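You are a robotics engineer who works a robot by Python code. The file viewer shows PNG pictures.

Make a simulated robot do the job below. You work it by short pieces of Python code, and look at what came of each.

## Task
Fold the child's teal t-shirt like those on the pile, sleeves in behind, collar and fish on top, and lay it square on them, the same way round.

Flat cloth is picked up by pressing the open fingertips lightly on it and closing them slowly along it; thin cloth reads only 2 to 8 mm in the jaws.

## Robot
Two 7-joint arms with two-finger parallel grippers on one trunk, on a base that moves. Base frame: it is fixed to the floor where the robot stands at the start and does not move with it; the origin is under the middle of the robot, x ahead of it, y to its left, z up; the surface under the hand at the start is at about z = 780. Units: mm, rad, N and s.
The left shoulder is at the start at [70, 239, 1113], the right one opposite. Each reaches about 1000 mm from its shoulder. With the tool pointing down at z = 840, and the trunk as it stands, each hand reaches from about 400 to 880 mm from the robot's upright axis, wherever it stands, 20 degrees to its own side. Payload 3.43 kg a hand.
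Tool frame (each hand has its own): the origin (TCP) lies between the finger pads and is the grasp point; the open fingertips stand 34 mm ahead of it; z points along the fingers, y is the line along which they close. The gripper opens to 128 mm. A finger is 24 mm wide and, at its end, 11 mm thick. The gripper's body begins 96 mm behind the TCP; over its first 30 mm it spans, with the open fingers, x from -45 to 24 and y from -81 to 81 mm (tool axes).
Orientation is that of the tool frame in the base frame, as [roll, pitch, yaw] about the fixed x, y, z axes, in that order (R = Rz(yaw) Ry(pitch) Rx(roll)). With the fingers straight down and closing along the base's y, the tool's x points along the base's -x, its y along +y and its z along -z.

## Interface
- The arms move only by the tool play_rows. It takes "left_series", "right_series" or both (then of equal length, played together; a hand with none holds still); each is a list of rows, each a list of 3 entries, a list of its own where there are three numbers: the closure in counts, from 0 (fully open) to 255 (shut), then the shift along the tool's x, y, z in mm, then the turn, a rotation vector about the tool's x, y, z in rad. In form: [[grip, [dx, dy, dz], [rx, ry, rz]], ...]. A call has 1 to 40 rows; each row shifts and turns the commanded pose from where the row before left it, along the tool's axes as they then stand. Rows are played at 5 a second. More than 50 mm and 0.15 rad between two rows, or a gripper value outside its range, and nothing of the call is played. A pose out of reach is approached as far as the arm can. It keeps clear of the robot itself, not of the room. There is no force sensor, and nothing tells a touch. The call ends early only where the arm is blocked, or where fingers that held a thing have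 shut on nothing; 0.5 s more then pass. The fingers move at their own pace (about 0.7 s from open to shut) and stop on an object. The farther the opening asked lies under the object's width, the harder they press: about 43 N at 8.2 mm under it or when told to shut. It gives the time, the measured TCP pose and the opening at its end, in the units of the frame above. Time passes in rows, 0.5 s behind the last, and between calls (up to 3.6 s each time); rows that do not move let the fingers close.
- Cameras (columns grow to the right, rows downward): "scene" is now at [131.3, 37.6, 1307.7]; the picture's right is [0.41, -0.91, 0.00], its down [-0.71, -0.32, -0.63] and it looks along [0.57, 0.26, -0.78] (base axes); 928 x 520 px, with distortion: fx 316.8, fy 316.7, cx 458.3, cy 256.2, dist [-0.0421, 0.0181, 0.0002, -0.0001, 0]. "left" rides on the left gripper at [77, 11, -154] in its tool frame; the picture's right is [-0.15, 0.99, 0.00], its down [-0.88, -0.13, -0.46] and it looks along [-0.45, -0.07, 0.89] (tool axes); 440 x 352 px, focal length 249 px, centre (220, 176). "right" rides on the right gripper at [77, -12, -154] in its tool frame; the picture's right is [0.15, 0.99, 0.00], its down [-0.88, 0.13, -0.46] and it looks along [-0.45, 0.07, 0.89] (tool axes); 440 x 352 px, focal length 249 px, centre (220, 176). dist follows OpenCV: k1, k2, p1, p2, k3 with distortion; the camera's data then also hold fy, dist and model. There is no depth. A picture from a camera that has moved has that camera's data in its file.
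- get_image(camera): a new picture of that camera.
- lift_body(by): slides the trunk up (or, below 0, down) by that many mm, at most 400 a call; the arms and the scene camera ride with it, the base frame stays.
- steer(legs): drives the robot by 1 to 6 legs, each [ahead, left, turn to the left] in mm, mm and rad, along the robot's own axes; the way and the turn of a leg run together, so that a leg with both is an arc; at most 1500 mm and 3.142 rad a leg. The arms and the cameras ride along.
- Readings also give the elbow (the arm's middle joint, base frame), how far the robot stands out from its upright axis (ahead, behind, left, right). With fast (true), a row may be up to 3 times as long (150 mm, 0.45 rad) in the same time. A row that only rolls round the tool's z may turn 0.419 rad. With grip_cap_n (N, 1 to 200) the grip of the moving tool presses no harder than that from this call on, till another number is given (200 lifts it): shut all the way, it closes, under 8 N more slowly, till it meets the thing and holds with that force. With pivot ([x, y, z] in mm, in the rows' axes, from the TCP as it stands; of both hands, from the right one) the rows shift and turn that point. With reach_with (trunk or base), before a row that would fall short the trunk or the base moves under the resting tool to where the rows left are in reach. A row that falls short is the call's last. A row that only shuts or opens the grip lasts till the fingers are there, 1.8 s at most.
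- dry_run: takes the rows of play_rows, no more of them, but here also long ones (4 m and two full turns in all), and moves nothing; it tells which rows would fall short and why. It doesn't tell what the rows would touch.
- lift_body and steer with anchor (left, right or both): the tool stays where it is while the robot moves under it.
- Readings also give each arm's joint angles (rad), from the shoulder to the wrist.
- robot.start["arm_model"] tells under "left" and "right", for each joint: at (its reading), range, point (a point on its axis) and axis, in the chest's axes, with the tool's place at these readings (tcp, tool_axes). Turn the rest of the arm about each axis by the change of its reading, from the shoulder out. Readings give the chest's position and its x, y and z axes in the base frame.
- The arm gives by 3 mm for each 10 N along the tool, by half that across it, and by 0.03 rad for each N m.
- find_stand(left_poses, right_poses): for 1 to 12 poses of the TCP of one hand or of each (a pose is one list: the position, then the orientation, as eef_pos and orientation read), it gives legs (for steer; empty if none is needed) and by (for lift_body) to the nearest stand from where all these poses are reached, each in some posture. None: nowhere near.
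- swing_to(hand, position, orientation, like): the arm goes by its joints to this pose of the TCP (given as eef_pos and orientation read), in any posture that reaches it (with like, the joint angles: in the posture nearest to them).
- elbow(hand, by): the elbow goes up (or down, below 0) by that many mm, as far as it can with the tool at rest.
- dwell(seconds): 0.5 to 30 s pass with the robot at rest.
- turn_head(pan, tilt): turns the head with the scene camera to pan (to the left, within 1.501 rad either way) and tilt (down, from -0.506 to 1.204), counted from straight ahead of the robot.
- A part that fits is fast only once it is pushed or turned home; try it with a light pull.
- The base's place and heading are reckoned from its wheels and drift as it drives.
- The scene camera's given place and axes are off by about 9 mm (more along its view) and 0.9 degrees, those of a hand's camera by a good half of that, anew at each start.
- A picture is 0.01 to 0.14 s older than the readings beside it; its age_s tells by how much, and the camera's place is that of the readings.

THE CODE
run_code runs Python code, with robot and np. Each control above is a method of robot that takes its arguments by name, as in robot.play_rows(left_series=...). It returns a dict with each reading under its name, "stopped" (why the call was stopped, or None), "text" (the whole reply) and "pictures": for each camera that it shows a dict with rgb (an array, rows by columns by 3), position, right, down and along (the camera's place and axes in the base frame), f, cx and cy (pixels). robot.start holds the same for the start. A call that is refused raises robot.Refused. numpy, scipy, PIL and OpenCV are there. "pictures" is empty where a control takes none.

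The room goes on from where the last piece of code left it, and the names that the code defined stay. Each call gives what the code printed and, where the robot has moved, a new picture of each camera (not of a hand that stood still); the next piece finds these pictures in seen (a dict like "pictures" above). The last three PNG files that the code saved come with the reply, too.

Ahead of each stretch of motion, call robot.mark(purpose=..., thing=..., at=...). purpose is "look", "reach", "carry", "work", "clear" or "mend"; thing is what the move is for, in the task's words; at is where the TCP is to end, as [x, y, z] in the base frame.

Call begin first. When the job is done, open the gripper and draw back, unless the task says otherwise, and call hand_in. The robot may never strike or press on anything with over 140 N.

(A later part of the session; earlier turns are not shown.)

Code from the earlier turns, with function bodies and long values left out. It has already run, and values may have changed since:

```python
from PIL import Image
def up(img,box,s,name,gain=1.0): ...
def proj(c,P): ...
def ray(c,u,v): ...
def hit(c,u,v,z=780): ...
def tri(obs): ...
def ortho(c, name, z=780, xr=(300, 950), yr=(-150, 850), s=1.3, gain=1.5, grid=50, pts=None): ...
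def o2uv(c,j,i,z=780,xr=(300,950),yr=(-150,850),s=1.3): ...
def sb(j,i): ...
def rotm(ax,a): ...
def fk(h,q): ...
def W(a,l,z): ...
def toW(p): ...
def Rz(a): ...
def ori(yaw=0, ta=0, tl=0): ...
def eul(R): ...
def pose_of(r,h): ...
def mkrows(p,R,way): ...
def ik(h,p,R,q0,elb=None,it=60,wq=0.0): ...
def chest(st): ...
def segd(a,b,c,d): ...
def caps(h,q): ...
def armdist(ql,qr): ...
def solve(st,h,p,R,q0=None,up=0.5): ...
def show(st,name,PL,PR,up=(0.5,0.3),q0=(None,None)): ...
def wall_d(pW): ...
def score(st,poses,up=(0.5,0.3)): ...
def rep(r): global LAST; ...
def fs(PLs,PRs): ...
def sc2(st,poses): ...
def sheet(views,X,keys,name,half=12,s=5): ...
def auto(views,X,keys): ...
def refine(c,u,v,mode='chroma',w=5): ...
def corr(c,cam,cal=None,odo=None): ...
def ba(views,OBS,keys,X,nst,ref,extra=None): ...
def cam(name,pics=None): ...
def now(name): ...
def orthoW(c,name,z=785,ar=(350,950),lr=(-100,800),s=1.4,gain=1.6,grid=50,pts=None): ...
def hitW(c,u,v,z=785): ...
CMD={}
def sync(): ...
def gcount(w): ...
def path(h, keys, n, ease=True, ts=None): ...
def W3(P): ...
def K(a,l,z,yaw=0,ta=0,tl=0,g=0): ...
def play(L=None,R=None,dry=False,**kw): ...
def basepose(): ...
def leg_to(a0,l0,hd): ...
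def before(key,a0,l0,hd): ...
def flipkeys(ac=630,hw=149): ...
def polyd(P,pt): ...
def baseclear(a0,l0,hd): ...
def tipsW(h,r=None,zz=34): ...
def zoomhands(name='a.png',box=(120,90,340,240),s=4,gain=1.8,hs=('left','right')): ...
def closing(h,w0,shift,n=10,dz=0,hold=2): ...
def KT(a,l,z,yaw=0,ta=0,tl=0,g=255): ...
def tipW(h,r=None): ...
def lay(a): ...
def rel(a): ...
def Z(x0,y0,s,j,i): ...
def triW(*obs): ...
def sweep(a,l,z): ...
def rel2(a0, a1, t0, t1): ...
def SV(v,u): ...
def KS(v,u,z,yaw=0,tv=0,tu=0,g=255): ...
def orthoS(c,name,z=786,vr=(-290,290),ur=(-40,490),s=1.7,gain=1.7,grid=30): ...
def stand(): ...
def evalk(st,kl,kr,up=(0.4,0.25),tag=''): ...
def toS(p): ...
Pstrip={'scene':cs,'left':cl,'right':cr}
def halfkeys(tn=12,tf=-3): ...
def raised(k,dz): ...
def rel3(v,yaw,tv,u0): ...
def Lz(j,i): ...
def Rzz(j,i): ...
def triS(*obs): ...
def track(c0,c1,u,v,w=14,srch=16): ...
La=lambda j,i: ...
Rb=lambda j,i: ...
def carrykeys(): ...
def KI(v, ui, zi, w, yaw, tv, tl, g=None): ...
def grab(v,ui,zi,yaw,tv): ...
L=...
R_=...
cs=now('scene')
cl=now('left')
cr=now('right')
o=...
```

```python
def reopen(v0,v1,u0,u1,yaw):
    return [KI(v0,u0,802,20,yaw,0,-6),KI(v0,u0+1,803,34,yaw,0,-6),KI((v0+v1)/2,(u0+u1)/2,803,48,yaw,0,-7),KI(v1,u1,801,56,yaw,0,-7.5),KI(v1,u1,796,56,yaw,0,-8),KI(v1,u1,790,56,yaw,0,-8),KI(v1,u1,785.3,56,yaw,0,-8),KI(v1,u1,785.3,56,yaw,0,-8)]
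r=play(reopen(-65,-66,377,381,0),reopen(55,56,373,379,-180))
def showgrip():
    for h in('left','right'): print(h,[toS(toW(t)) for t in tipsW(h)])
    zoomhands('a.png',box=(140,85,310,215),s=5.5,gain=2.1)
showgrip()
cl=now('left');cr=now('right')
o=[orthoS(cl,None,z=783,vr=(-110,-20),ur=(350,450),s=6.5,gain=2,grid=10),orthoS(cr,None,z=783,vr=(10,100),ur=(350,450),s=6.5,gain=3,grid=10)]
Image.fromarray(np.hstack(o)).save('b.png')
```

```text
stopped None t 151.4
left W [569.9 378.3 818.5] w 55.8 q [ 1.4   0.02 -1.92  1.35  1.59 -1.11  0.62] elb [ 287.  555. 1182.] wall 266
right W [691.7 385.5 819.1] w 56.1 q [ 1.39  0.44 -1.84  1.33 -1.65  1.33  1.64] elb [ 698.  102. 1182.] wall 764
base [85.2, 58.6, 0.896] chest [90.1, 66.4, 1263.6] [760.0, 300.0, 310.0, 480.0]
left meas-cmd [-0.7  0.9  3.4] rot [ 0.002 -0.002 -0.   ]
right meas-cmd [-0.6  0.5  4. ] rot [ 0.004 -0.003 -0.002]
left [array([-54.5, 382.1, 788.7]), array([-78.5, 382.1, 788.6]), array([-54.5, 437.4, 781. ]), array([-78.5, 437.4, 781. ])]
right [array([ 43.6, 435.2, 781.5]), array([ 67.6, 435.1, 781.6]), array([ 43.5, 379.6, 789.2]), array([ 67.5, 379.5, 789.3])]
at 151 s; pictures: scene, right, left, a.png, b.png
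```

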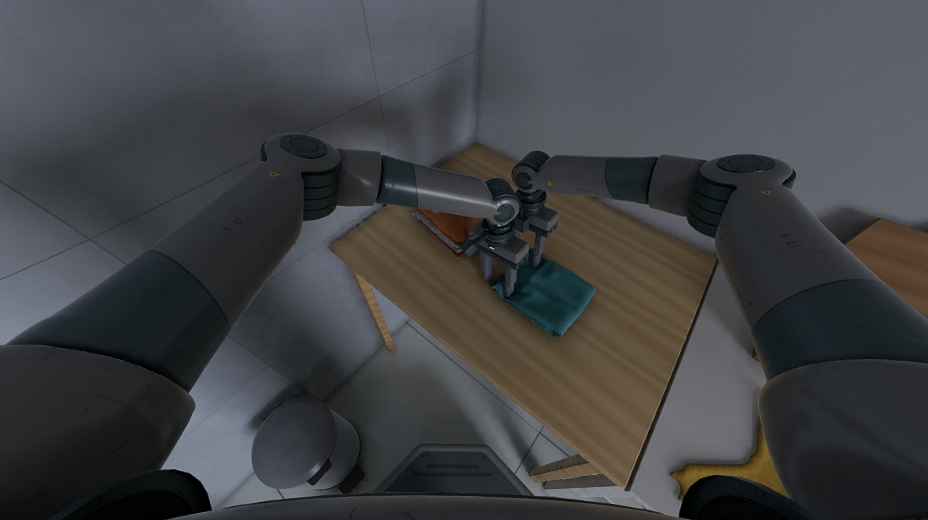

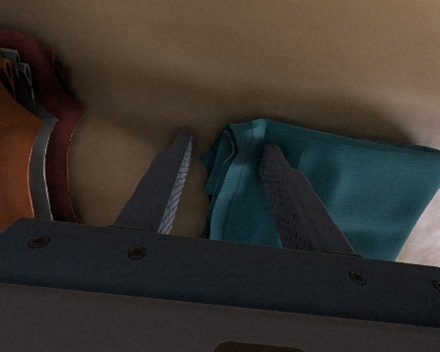

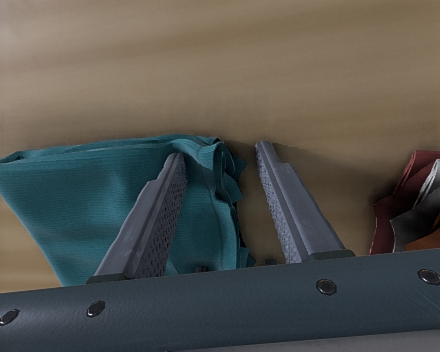

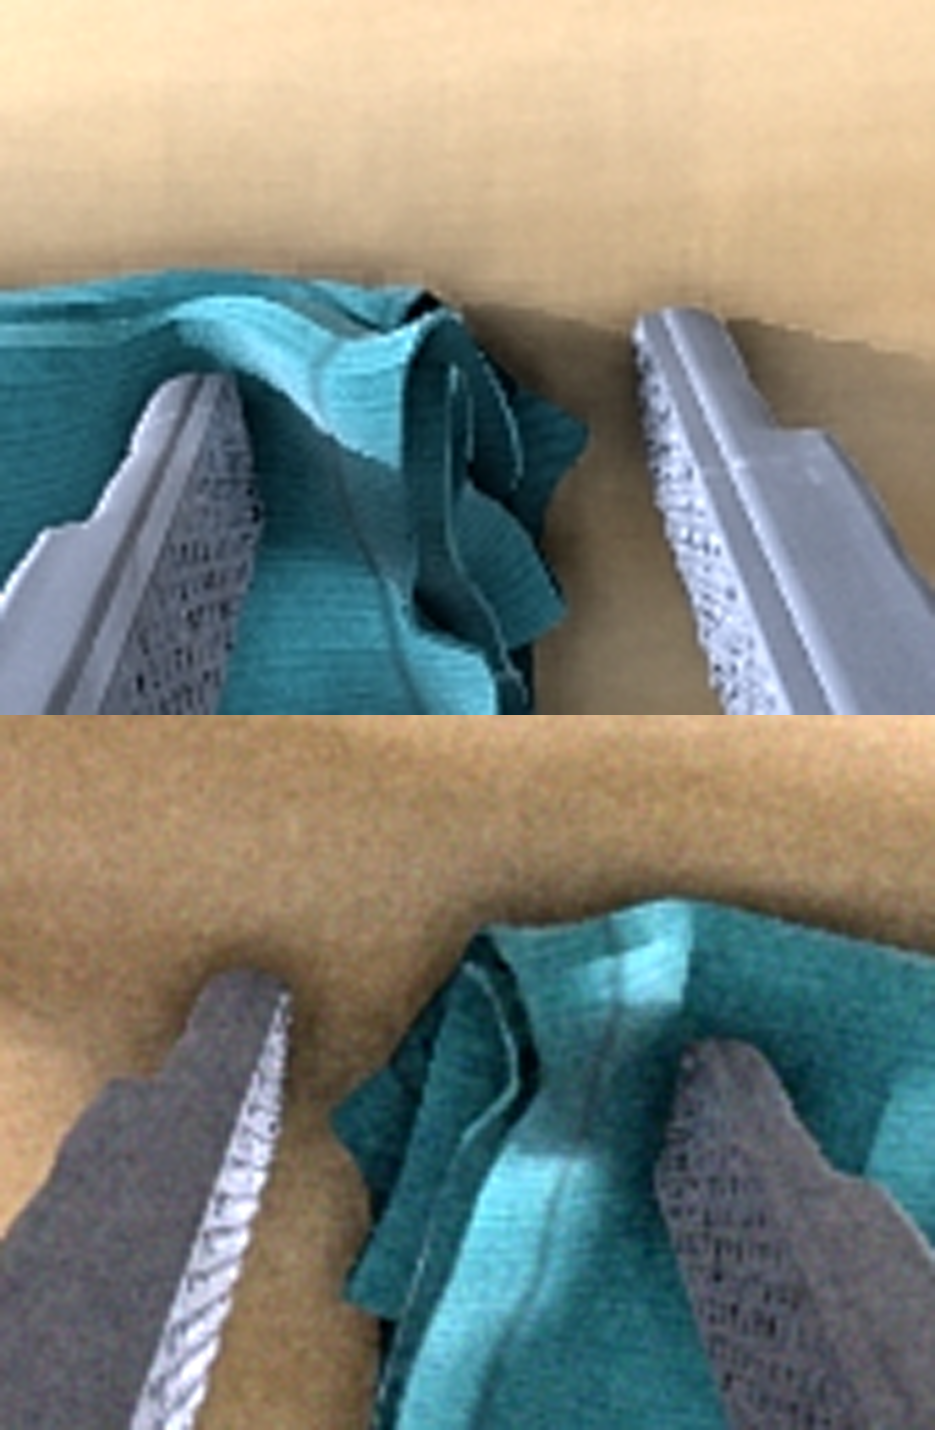

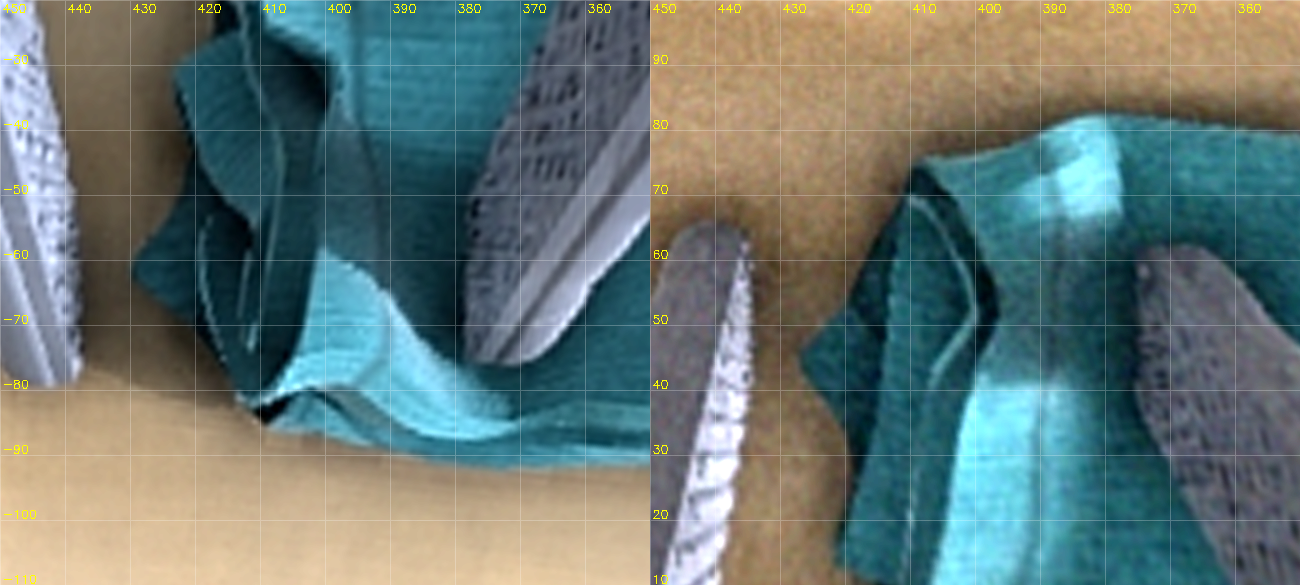

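```python
def KO(v,ui,zo,w,yaw,tl,g=None):
    return KI(v,ui,zo-w*np.sin(np.radians(tl)),w,yaw,0,tl,g)
sq=[(52,-7.5),(48,-7.5),(44,-7.8),(40,-8.3)]
r=play([KO(-66,381,777.3,w,0,t) for w,t in sq],[KO(56,379,777.5,w,-180,t) for w,t in sq])
showgrip()
```

```text
stopped None t 152.6
left W [570.3 372.9 817.7] w 39.6 q [ 1.4   0.02 -1.92  1.36  1.58 -1.1   0.64] elb [ 288.  554. 1180.] wall 268
right W [692.  381.1 818.3] w 39.9 q [ 1.39  0.44 -1.85  1.34 -1.65  1.34  1.64] elb [ 700.   99. 1182.] wall 767
base [85.1, 58.7, 0.898] chest [89.6, 67.3, 1263.3] [760.0, 300.0, 310.0, 480.0]
left meas-cmd [-0.9  3.2  3.9] rot [ 0.002 -0.007  0.004]
right meas-cmd [-0.9  3.8  4.3] rot [-0.001 -0.002 -0.002]
left [array([-54.3, 384.5, 787. ]), array([-78.3, 384.4, 786.8]), array([-54.4, 423.7, 781.3]), array([-78.4, 423.6, 781.1])]
right [array([ 43.5, 422.4, 781.7]), array([ 67.5, 422.3, 781.8]), array([ 43.4, 382.9, 787.6]), array([ 67.4, 382.9, 787.6])]
at 153 s; pictures: scene, right, left, a.png
```

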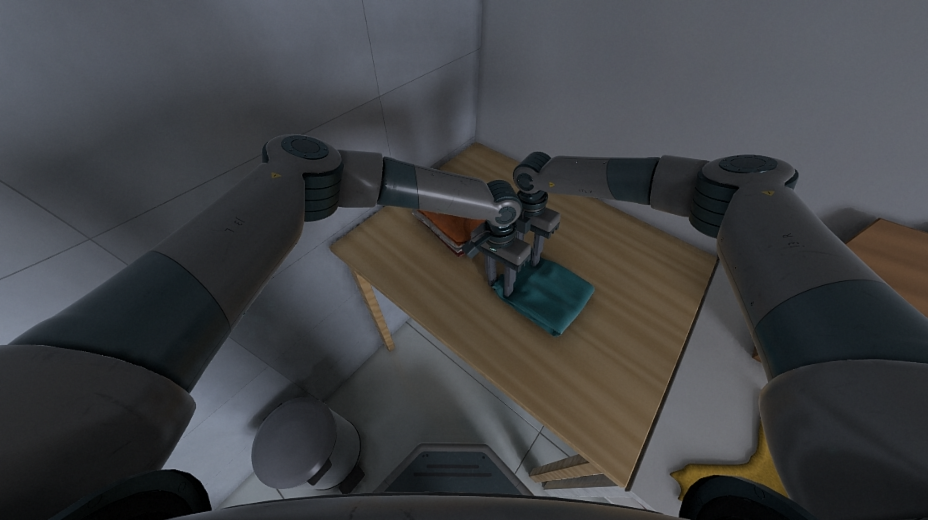

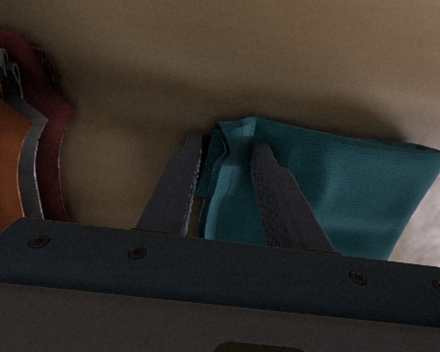

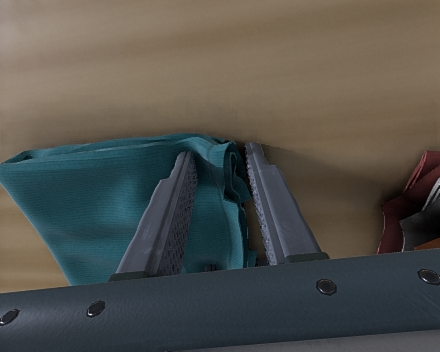

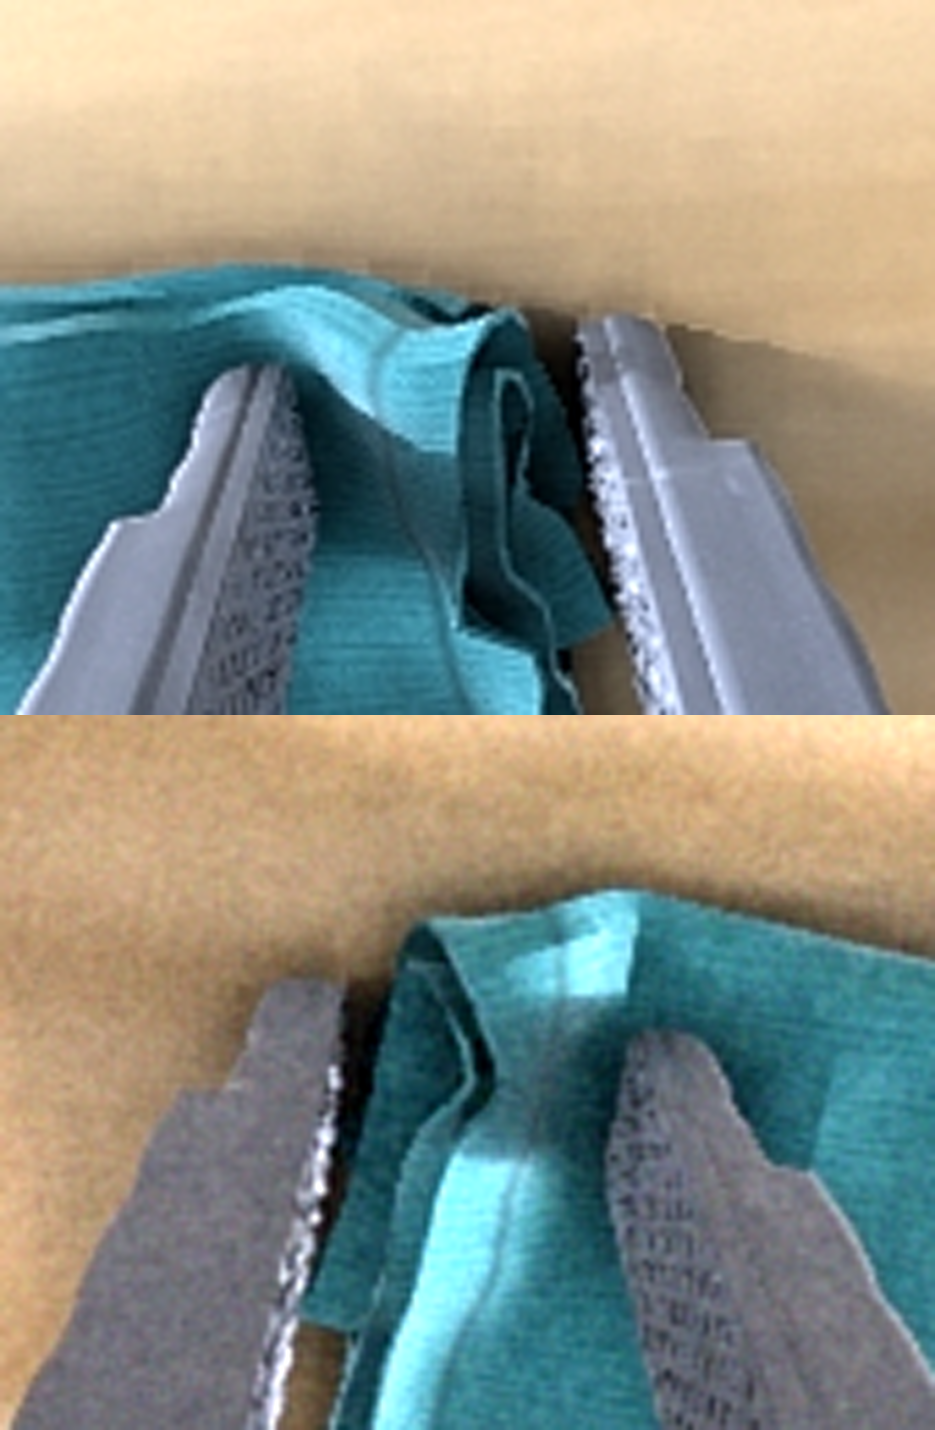

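```python
sq=[(36,-9.3,0),(32,-10.5,0),(28,-12,0),(24,-13.5,0),(20,-14,.8)]
r=play([KO(-66,381,777.3+d,w,0,t) for w,t,d in sq],[KO(56,379,777.5+d,w,-180,t) for w,t,d in sq])
showgrip()
```

```text
stopped None t 154.2
left W [571.1 367.6 817.6] w 20.1 q [ 1.36  0.05 -1.87  1.33  1.64 -1.09  0.55] elb [ 277.  560. 1166.] wall 260
right W [692.3 373.9 818.2] w 20.1 q [ 1.39  0.4  -1.87  1.28 -1.62  1.41  1.62] elb [ 692.  116. 1182.] wall 750
base [85.1, 58.7, 0.898] chest [89.4, 67.4, 1263.3] [770.0, 300.0, 310.0, 460.0]
left meas-cmd [-0.6  4.7  4.1] rot [ 0.005 -0.004  0.005]
right meas-cmd [-1.2  3.4  4.5] rot [ 0.004 -0.001  0.   ]
left [array([-54. , 385.8, 787. ]), array([-78. , 385.7, 786.9]), array([-54.1, 405.4, 782.2]), array([-78.1, 405.3, 782.1])]
right [array([ 43.2, 402.1, 782.8]), array([ 67.2, 402.1, 782.8]), array([ 43.2, 382.6, 787.6]), array([ 67.2, 382.6, 787.6])]
at 154 s; pictures: scene, right, left, a.png
```

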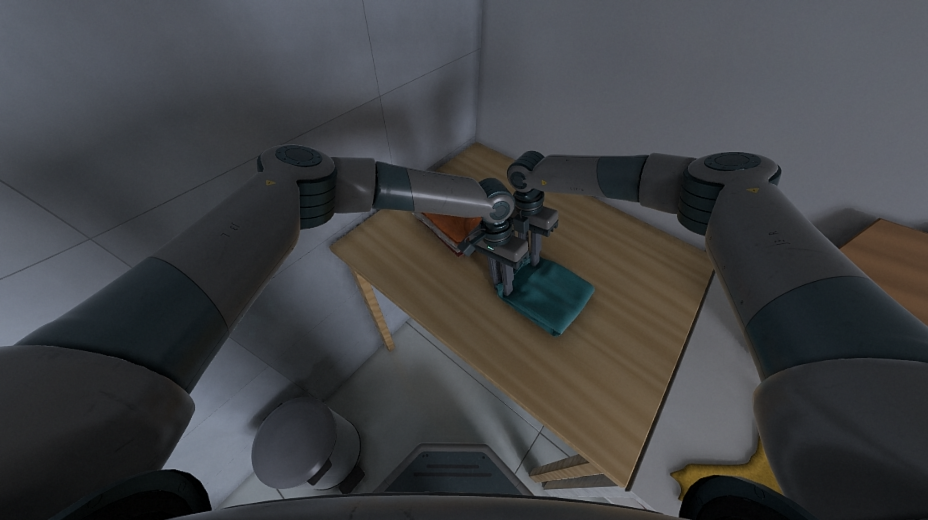

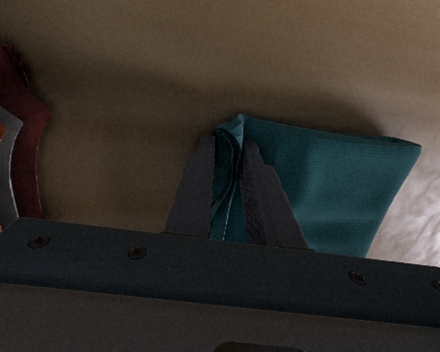

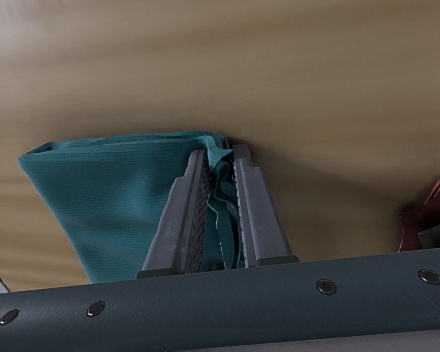

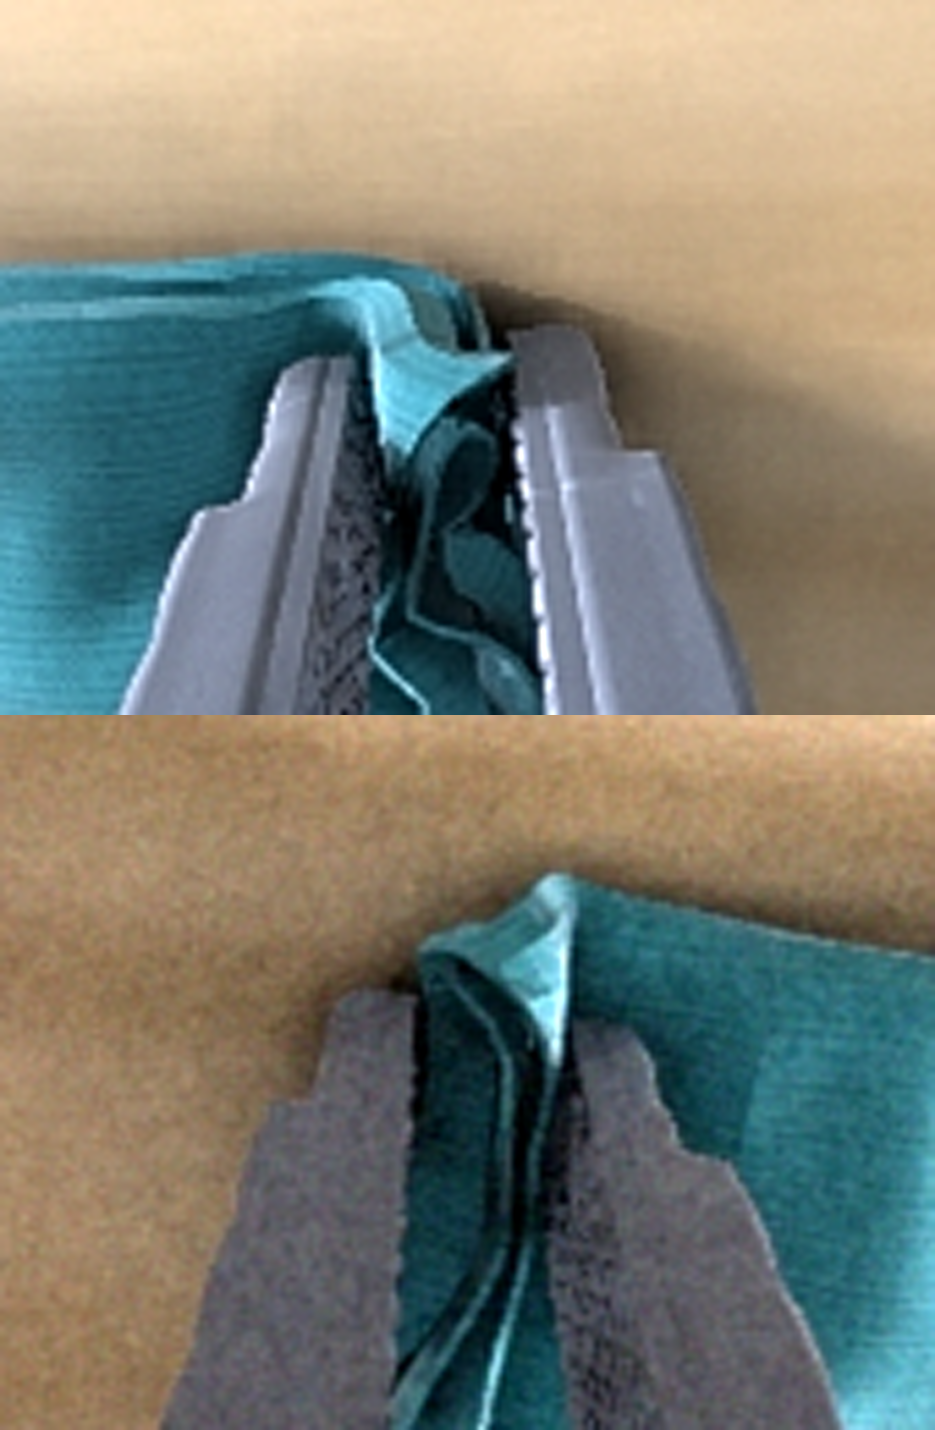

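```python
L=[KI(-66,383,784,15,0,0,-14)]+[KI(-66,384,785,11,0,0,-14,255)]*4;R_=[KI(56,381,784.3,15,-180,0,-14)]+[KI(56,381,785.3,11,-180,0,-14,255)]*4
r=play(L,R_)
robot.mark(purpose='carry',thing='folded teal t-shirt onto the pile',at=KT(596,520,860,0,0,45)[0].tolist())
L=path('left',[KS(-66,392,850,0,2,-14)],7);R_=path('right',[KS(56,389,850,-180,-1,-14)],7)
r=play(L,R_)
showgrip()
up(now('scene')['rgb'],(460,200,620,350),6,'b.png',2.4)
```

```text
stopped None t 155.4
left W [572.  363.6 819.5] w 7.6 q [ 1.37  0.05 -1.87  1.34  1.64 -1.08  0.56] elb [ 277.  560. 1167.] wall 260
right W [693.5 370.5 820.5] w 6.9 q [ 1.4   0.41 -1.87  1.3  -1.63  1.42  1.63] elb [ 695.  113. 1184.] wall 753
base [85.2, 58.6, 0.896] chest [90.0, 66.8, 1263.3] [760.0, 300.0, 310.0, 470.0]
left meas-cmd [0.2 2.  2.8] rot [ 0.    -0.012  0.004]
right meas-cmd [-0.1  2.3  3.5] rot [ 0.005 -0.004  0.   ]
stopped None t 157.6
left W [570.  365.1 881.7] w 6.3 q [ 1.47  0.09 -1.83  1.47  1.67 -1.11  0.64] elb [ 270.  579. 1209.] wall 241
right W [693.7 371.3 882.5] w 6.6 q [ 1.49  0.44 -1.85  1.37 -1.55  1.49  1.63] elb [ 704.  105. 1222.] wall 762
base [85.2, 58.6, 0.896] chest [91.5, 67.8, 1262.2] [770.0, 300.0, 320.0, 480.0]
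left meas-cmd [-0.4  0.9 -1.3] rot [-0.001  0.001  0.005]
right meas-cmd [-0.3  0.4 -0.5] rot [-0.     0.     0.004]
left [array([-54.3, 390. , 849.9]), array([-78.3, 389.7, 849.1]), array([-54.4, 396.1, 848.4]), array([-78.4, 395.8, 847.6])]
right [array([ 43.7, 392.6, 848.9]), array([ 67.7, 392.6, 848.5]), array([ 43.7, 386.2, 850.5]), array([ 67.7, 386.2, 850.1])]
at 158 s; pictures: scene, right, left, a.png, b.png
```

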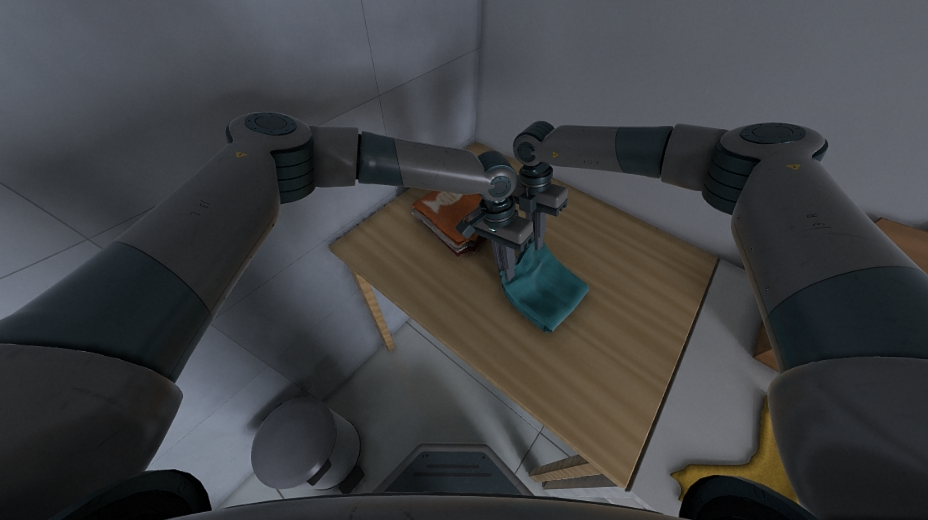

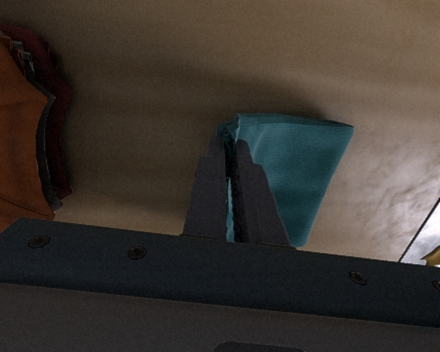

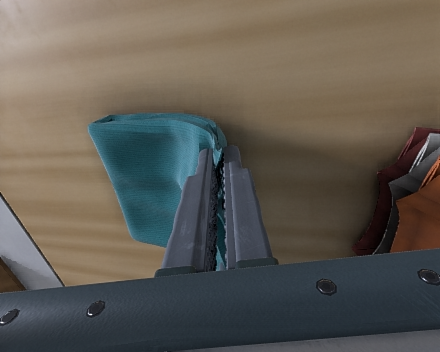

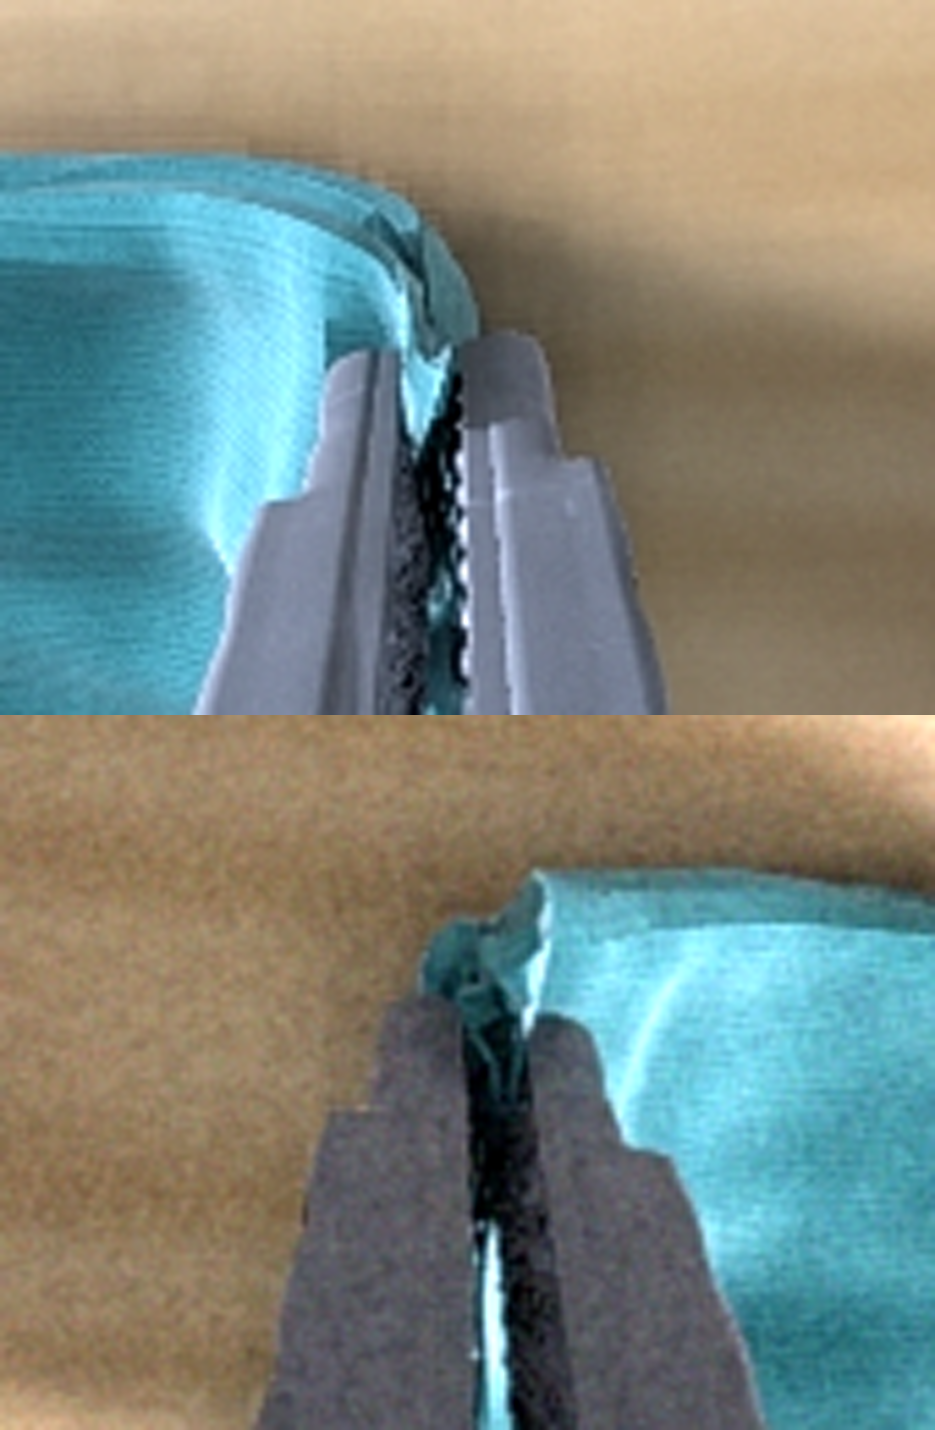

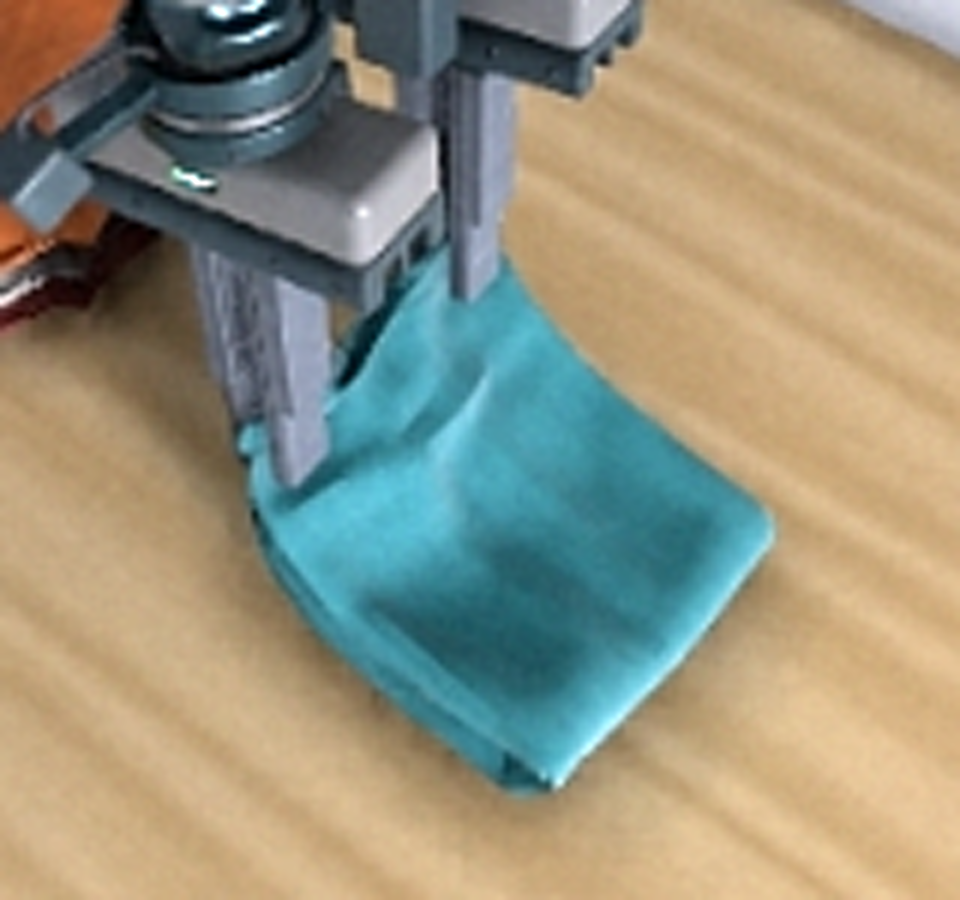

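```python
tn,tf=3,-2
L=path('left',[KT(566,385,940,4,tn,-2),KT(577,430,1020,3,tn,14),KT(590,560,1050,1,tn,30),KT(596.5,695,1044,0,tn,42)],26)
R_=path('right',[KT(688,390,938,-176,tf,-2),KT(699,434,1018,-177,tf,14),KT(712,562,1047,-179,tf,30),KT(718.5,695,1041,-180,tf,42)],26)
r=play(L,R_,dry=True)
if 'every row' in r['text']:
    r=play(L[:19],R_[:19])
    if wall_d(toW(r['left_elbow']))>185 and not r['stopped']: r=play(L[19:],R_[19:])
    cs=now('scene');cl=now('left');cr=now('right')
    up(cs['rgb'],(360,90,560,280),5,'a.png',2.2)
    zoomhands('b.png',box=(0,0,440,260),s=2.4,gain=1.8)
```

```text
left_series max step 24.2 0.069
right_series max step 23.9 0.067
every row is in reach
stopped None t 167.1
left W [ 589.8  579.3 1078.5] w 6.3 q [ 1.91  0.04 -2.04  1.43  1.44 -1.44  0.59] elb [ 272.  553. 1390.] wall 266
right W [ 714.5  581.4 1076.5] w 6.3 q [ 1.58  0.44 -1.54  1.28 -1.58  1.01  1.61] elb [ 704.  110. 1267.] wall 757
base [85.1, 58.6, 0.896] chest [91.5, 68.0, 1262.5] [840.0, 300.0, 310.0, 470.0]
left meas-cmd [-0.8  0.1 -0.6] rot [ 0.006 -0.     0.005]
right meas-cmd [-1.   0.7  0.4] rot [ 0.002 -0.003 -0.004]
stopped None t 169.1
left W [ 593.1  673.4 1069.5] w 5.9 q [ 1.87  0.07 -2.14  1.31  1.3  -1.38  0.49] elb [ 267.  566. 1373.] wall 253
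right W [ 718.4  673.6 1067.1] w 5.9 q [ 1.51  0.25 -1.48  0.97 -1.56  0.87  1.44] elb [ 664.  178. 1239.] wall 685
base [85.2, 58.6, 0.896] chest [91.4, 68.5, 1262.0] [910.0, 300.0, 320.0, 390.0]
left meas-cmd [-1.6  1.2  0.3] rot [0.001 0.001 0.003]
right meas-cmd [-1.3  1.4  0.8] rot [0.001 0.    0.001]
at 170 s; pictures: scene, right, left, a.png, b.png
```

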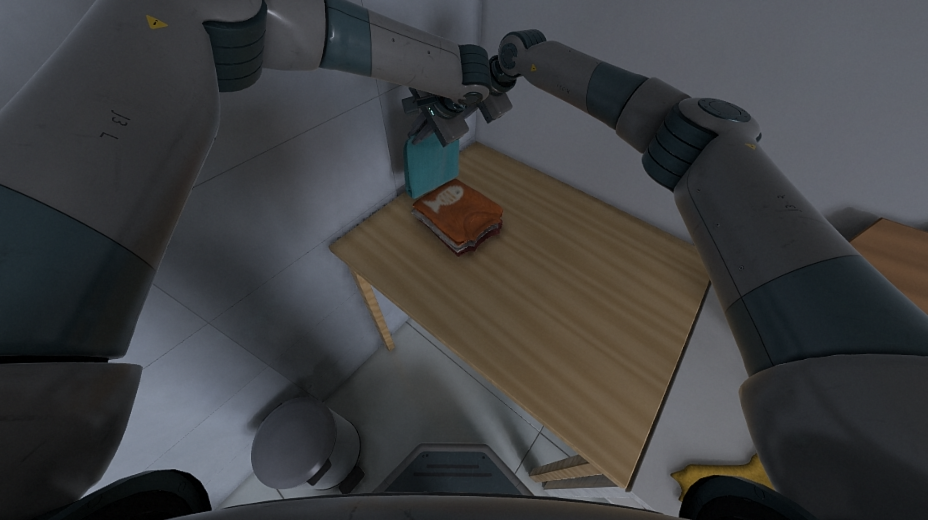

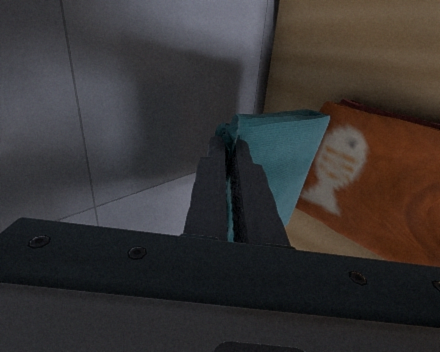

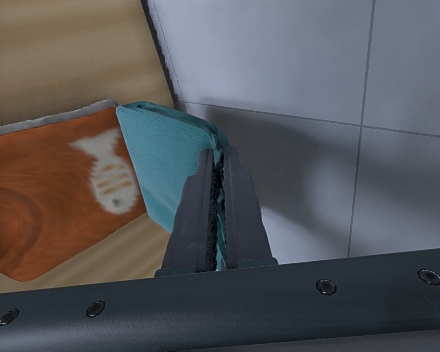

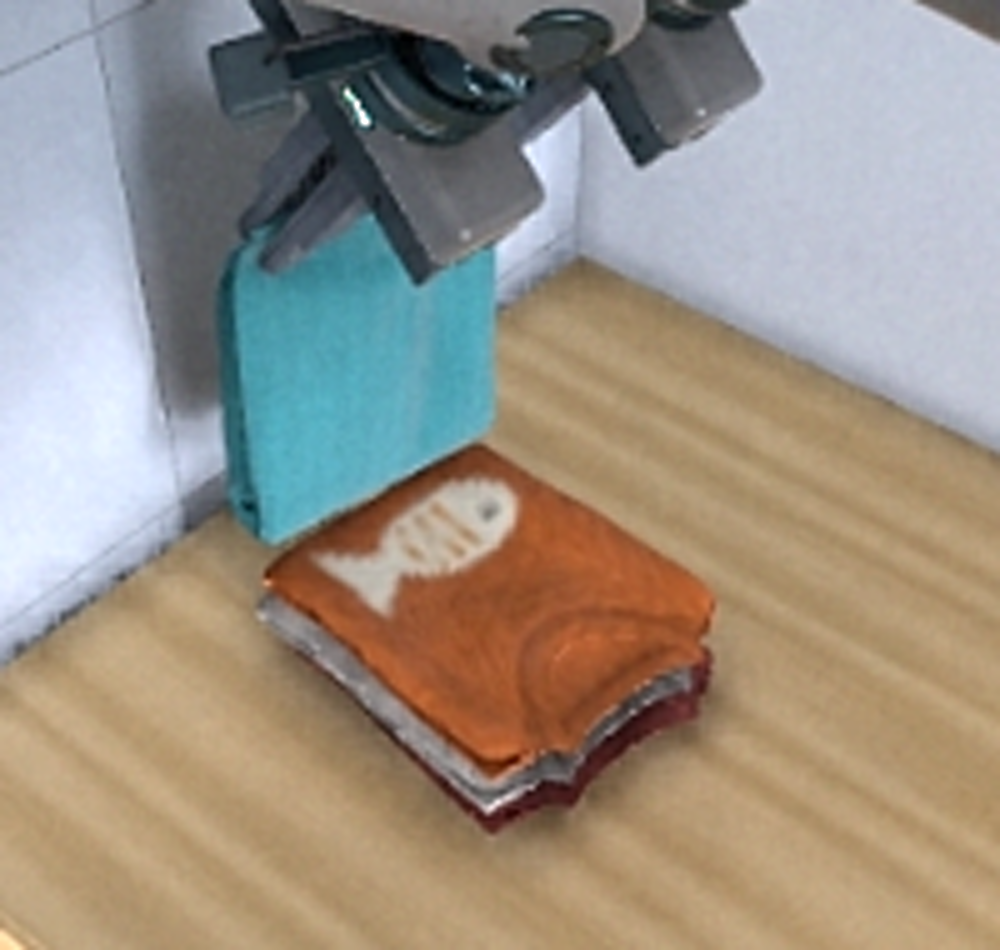

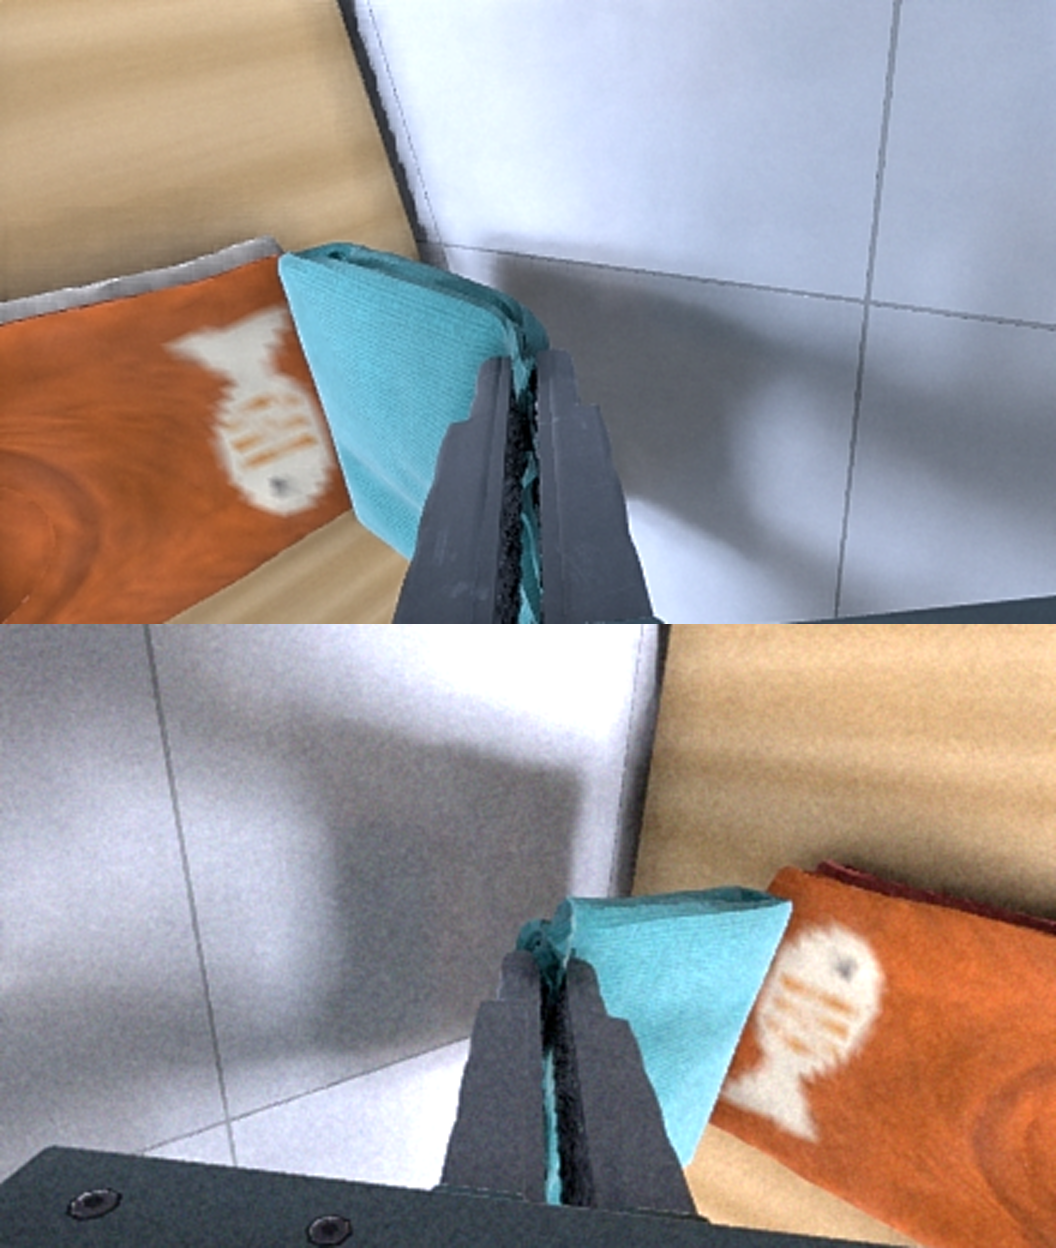

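```python
cs=now('scene');cl=now('left');cr=now('right')
from PIL import Image
Image.fromarray(cs['rgb']).resize((1856,1040),Image.LANCZOS).save('s.png')
Image.fromarray(cl['rgb']).resize((1100,880),Image.LANCZOS).save('l.png')
Image.fromarray(cr['rgb']).resize((1100,880),Image.LANCZOS).save('r.png')
print(tipW('left'),tipW('right'))
```

```text
[ 594.79193643  696.18645132 1044.28668397] [ 717.14645279  696.39700413 1041.87699677]
at 170 s; pictures: s.png, l.png, r.png
```

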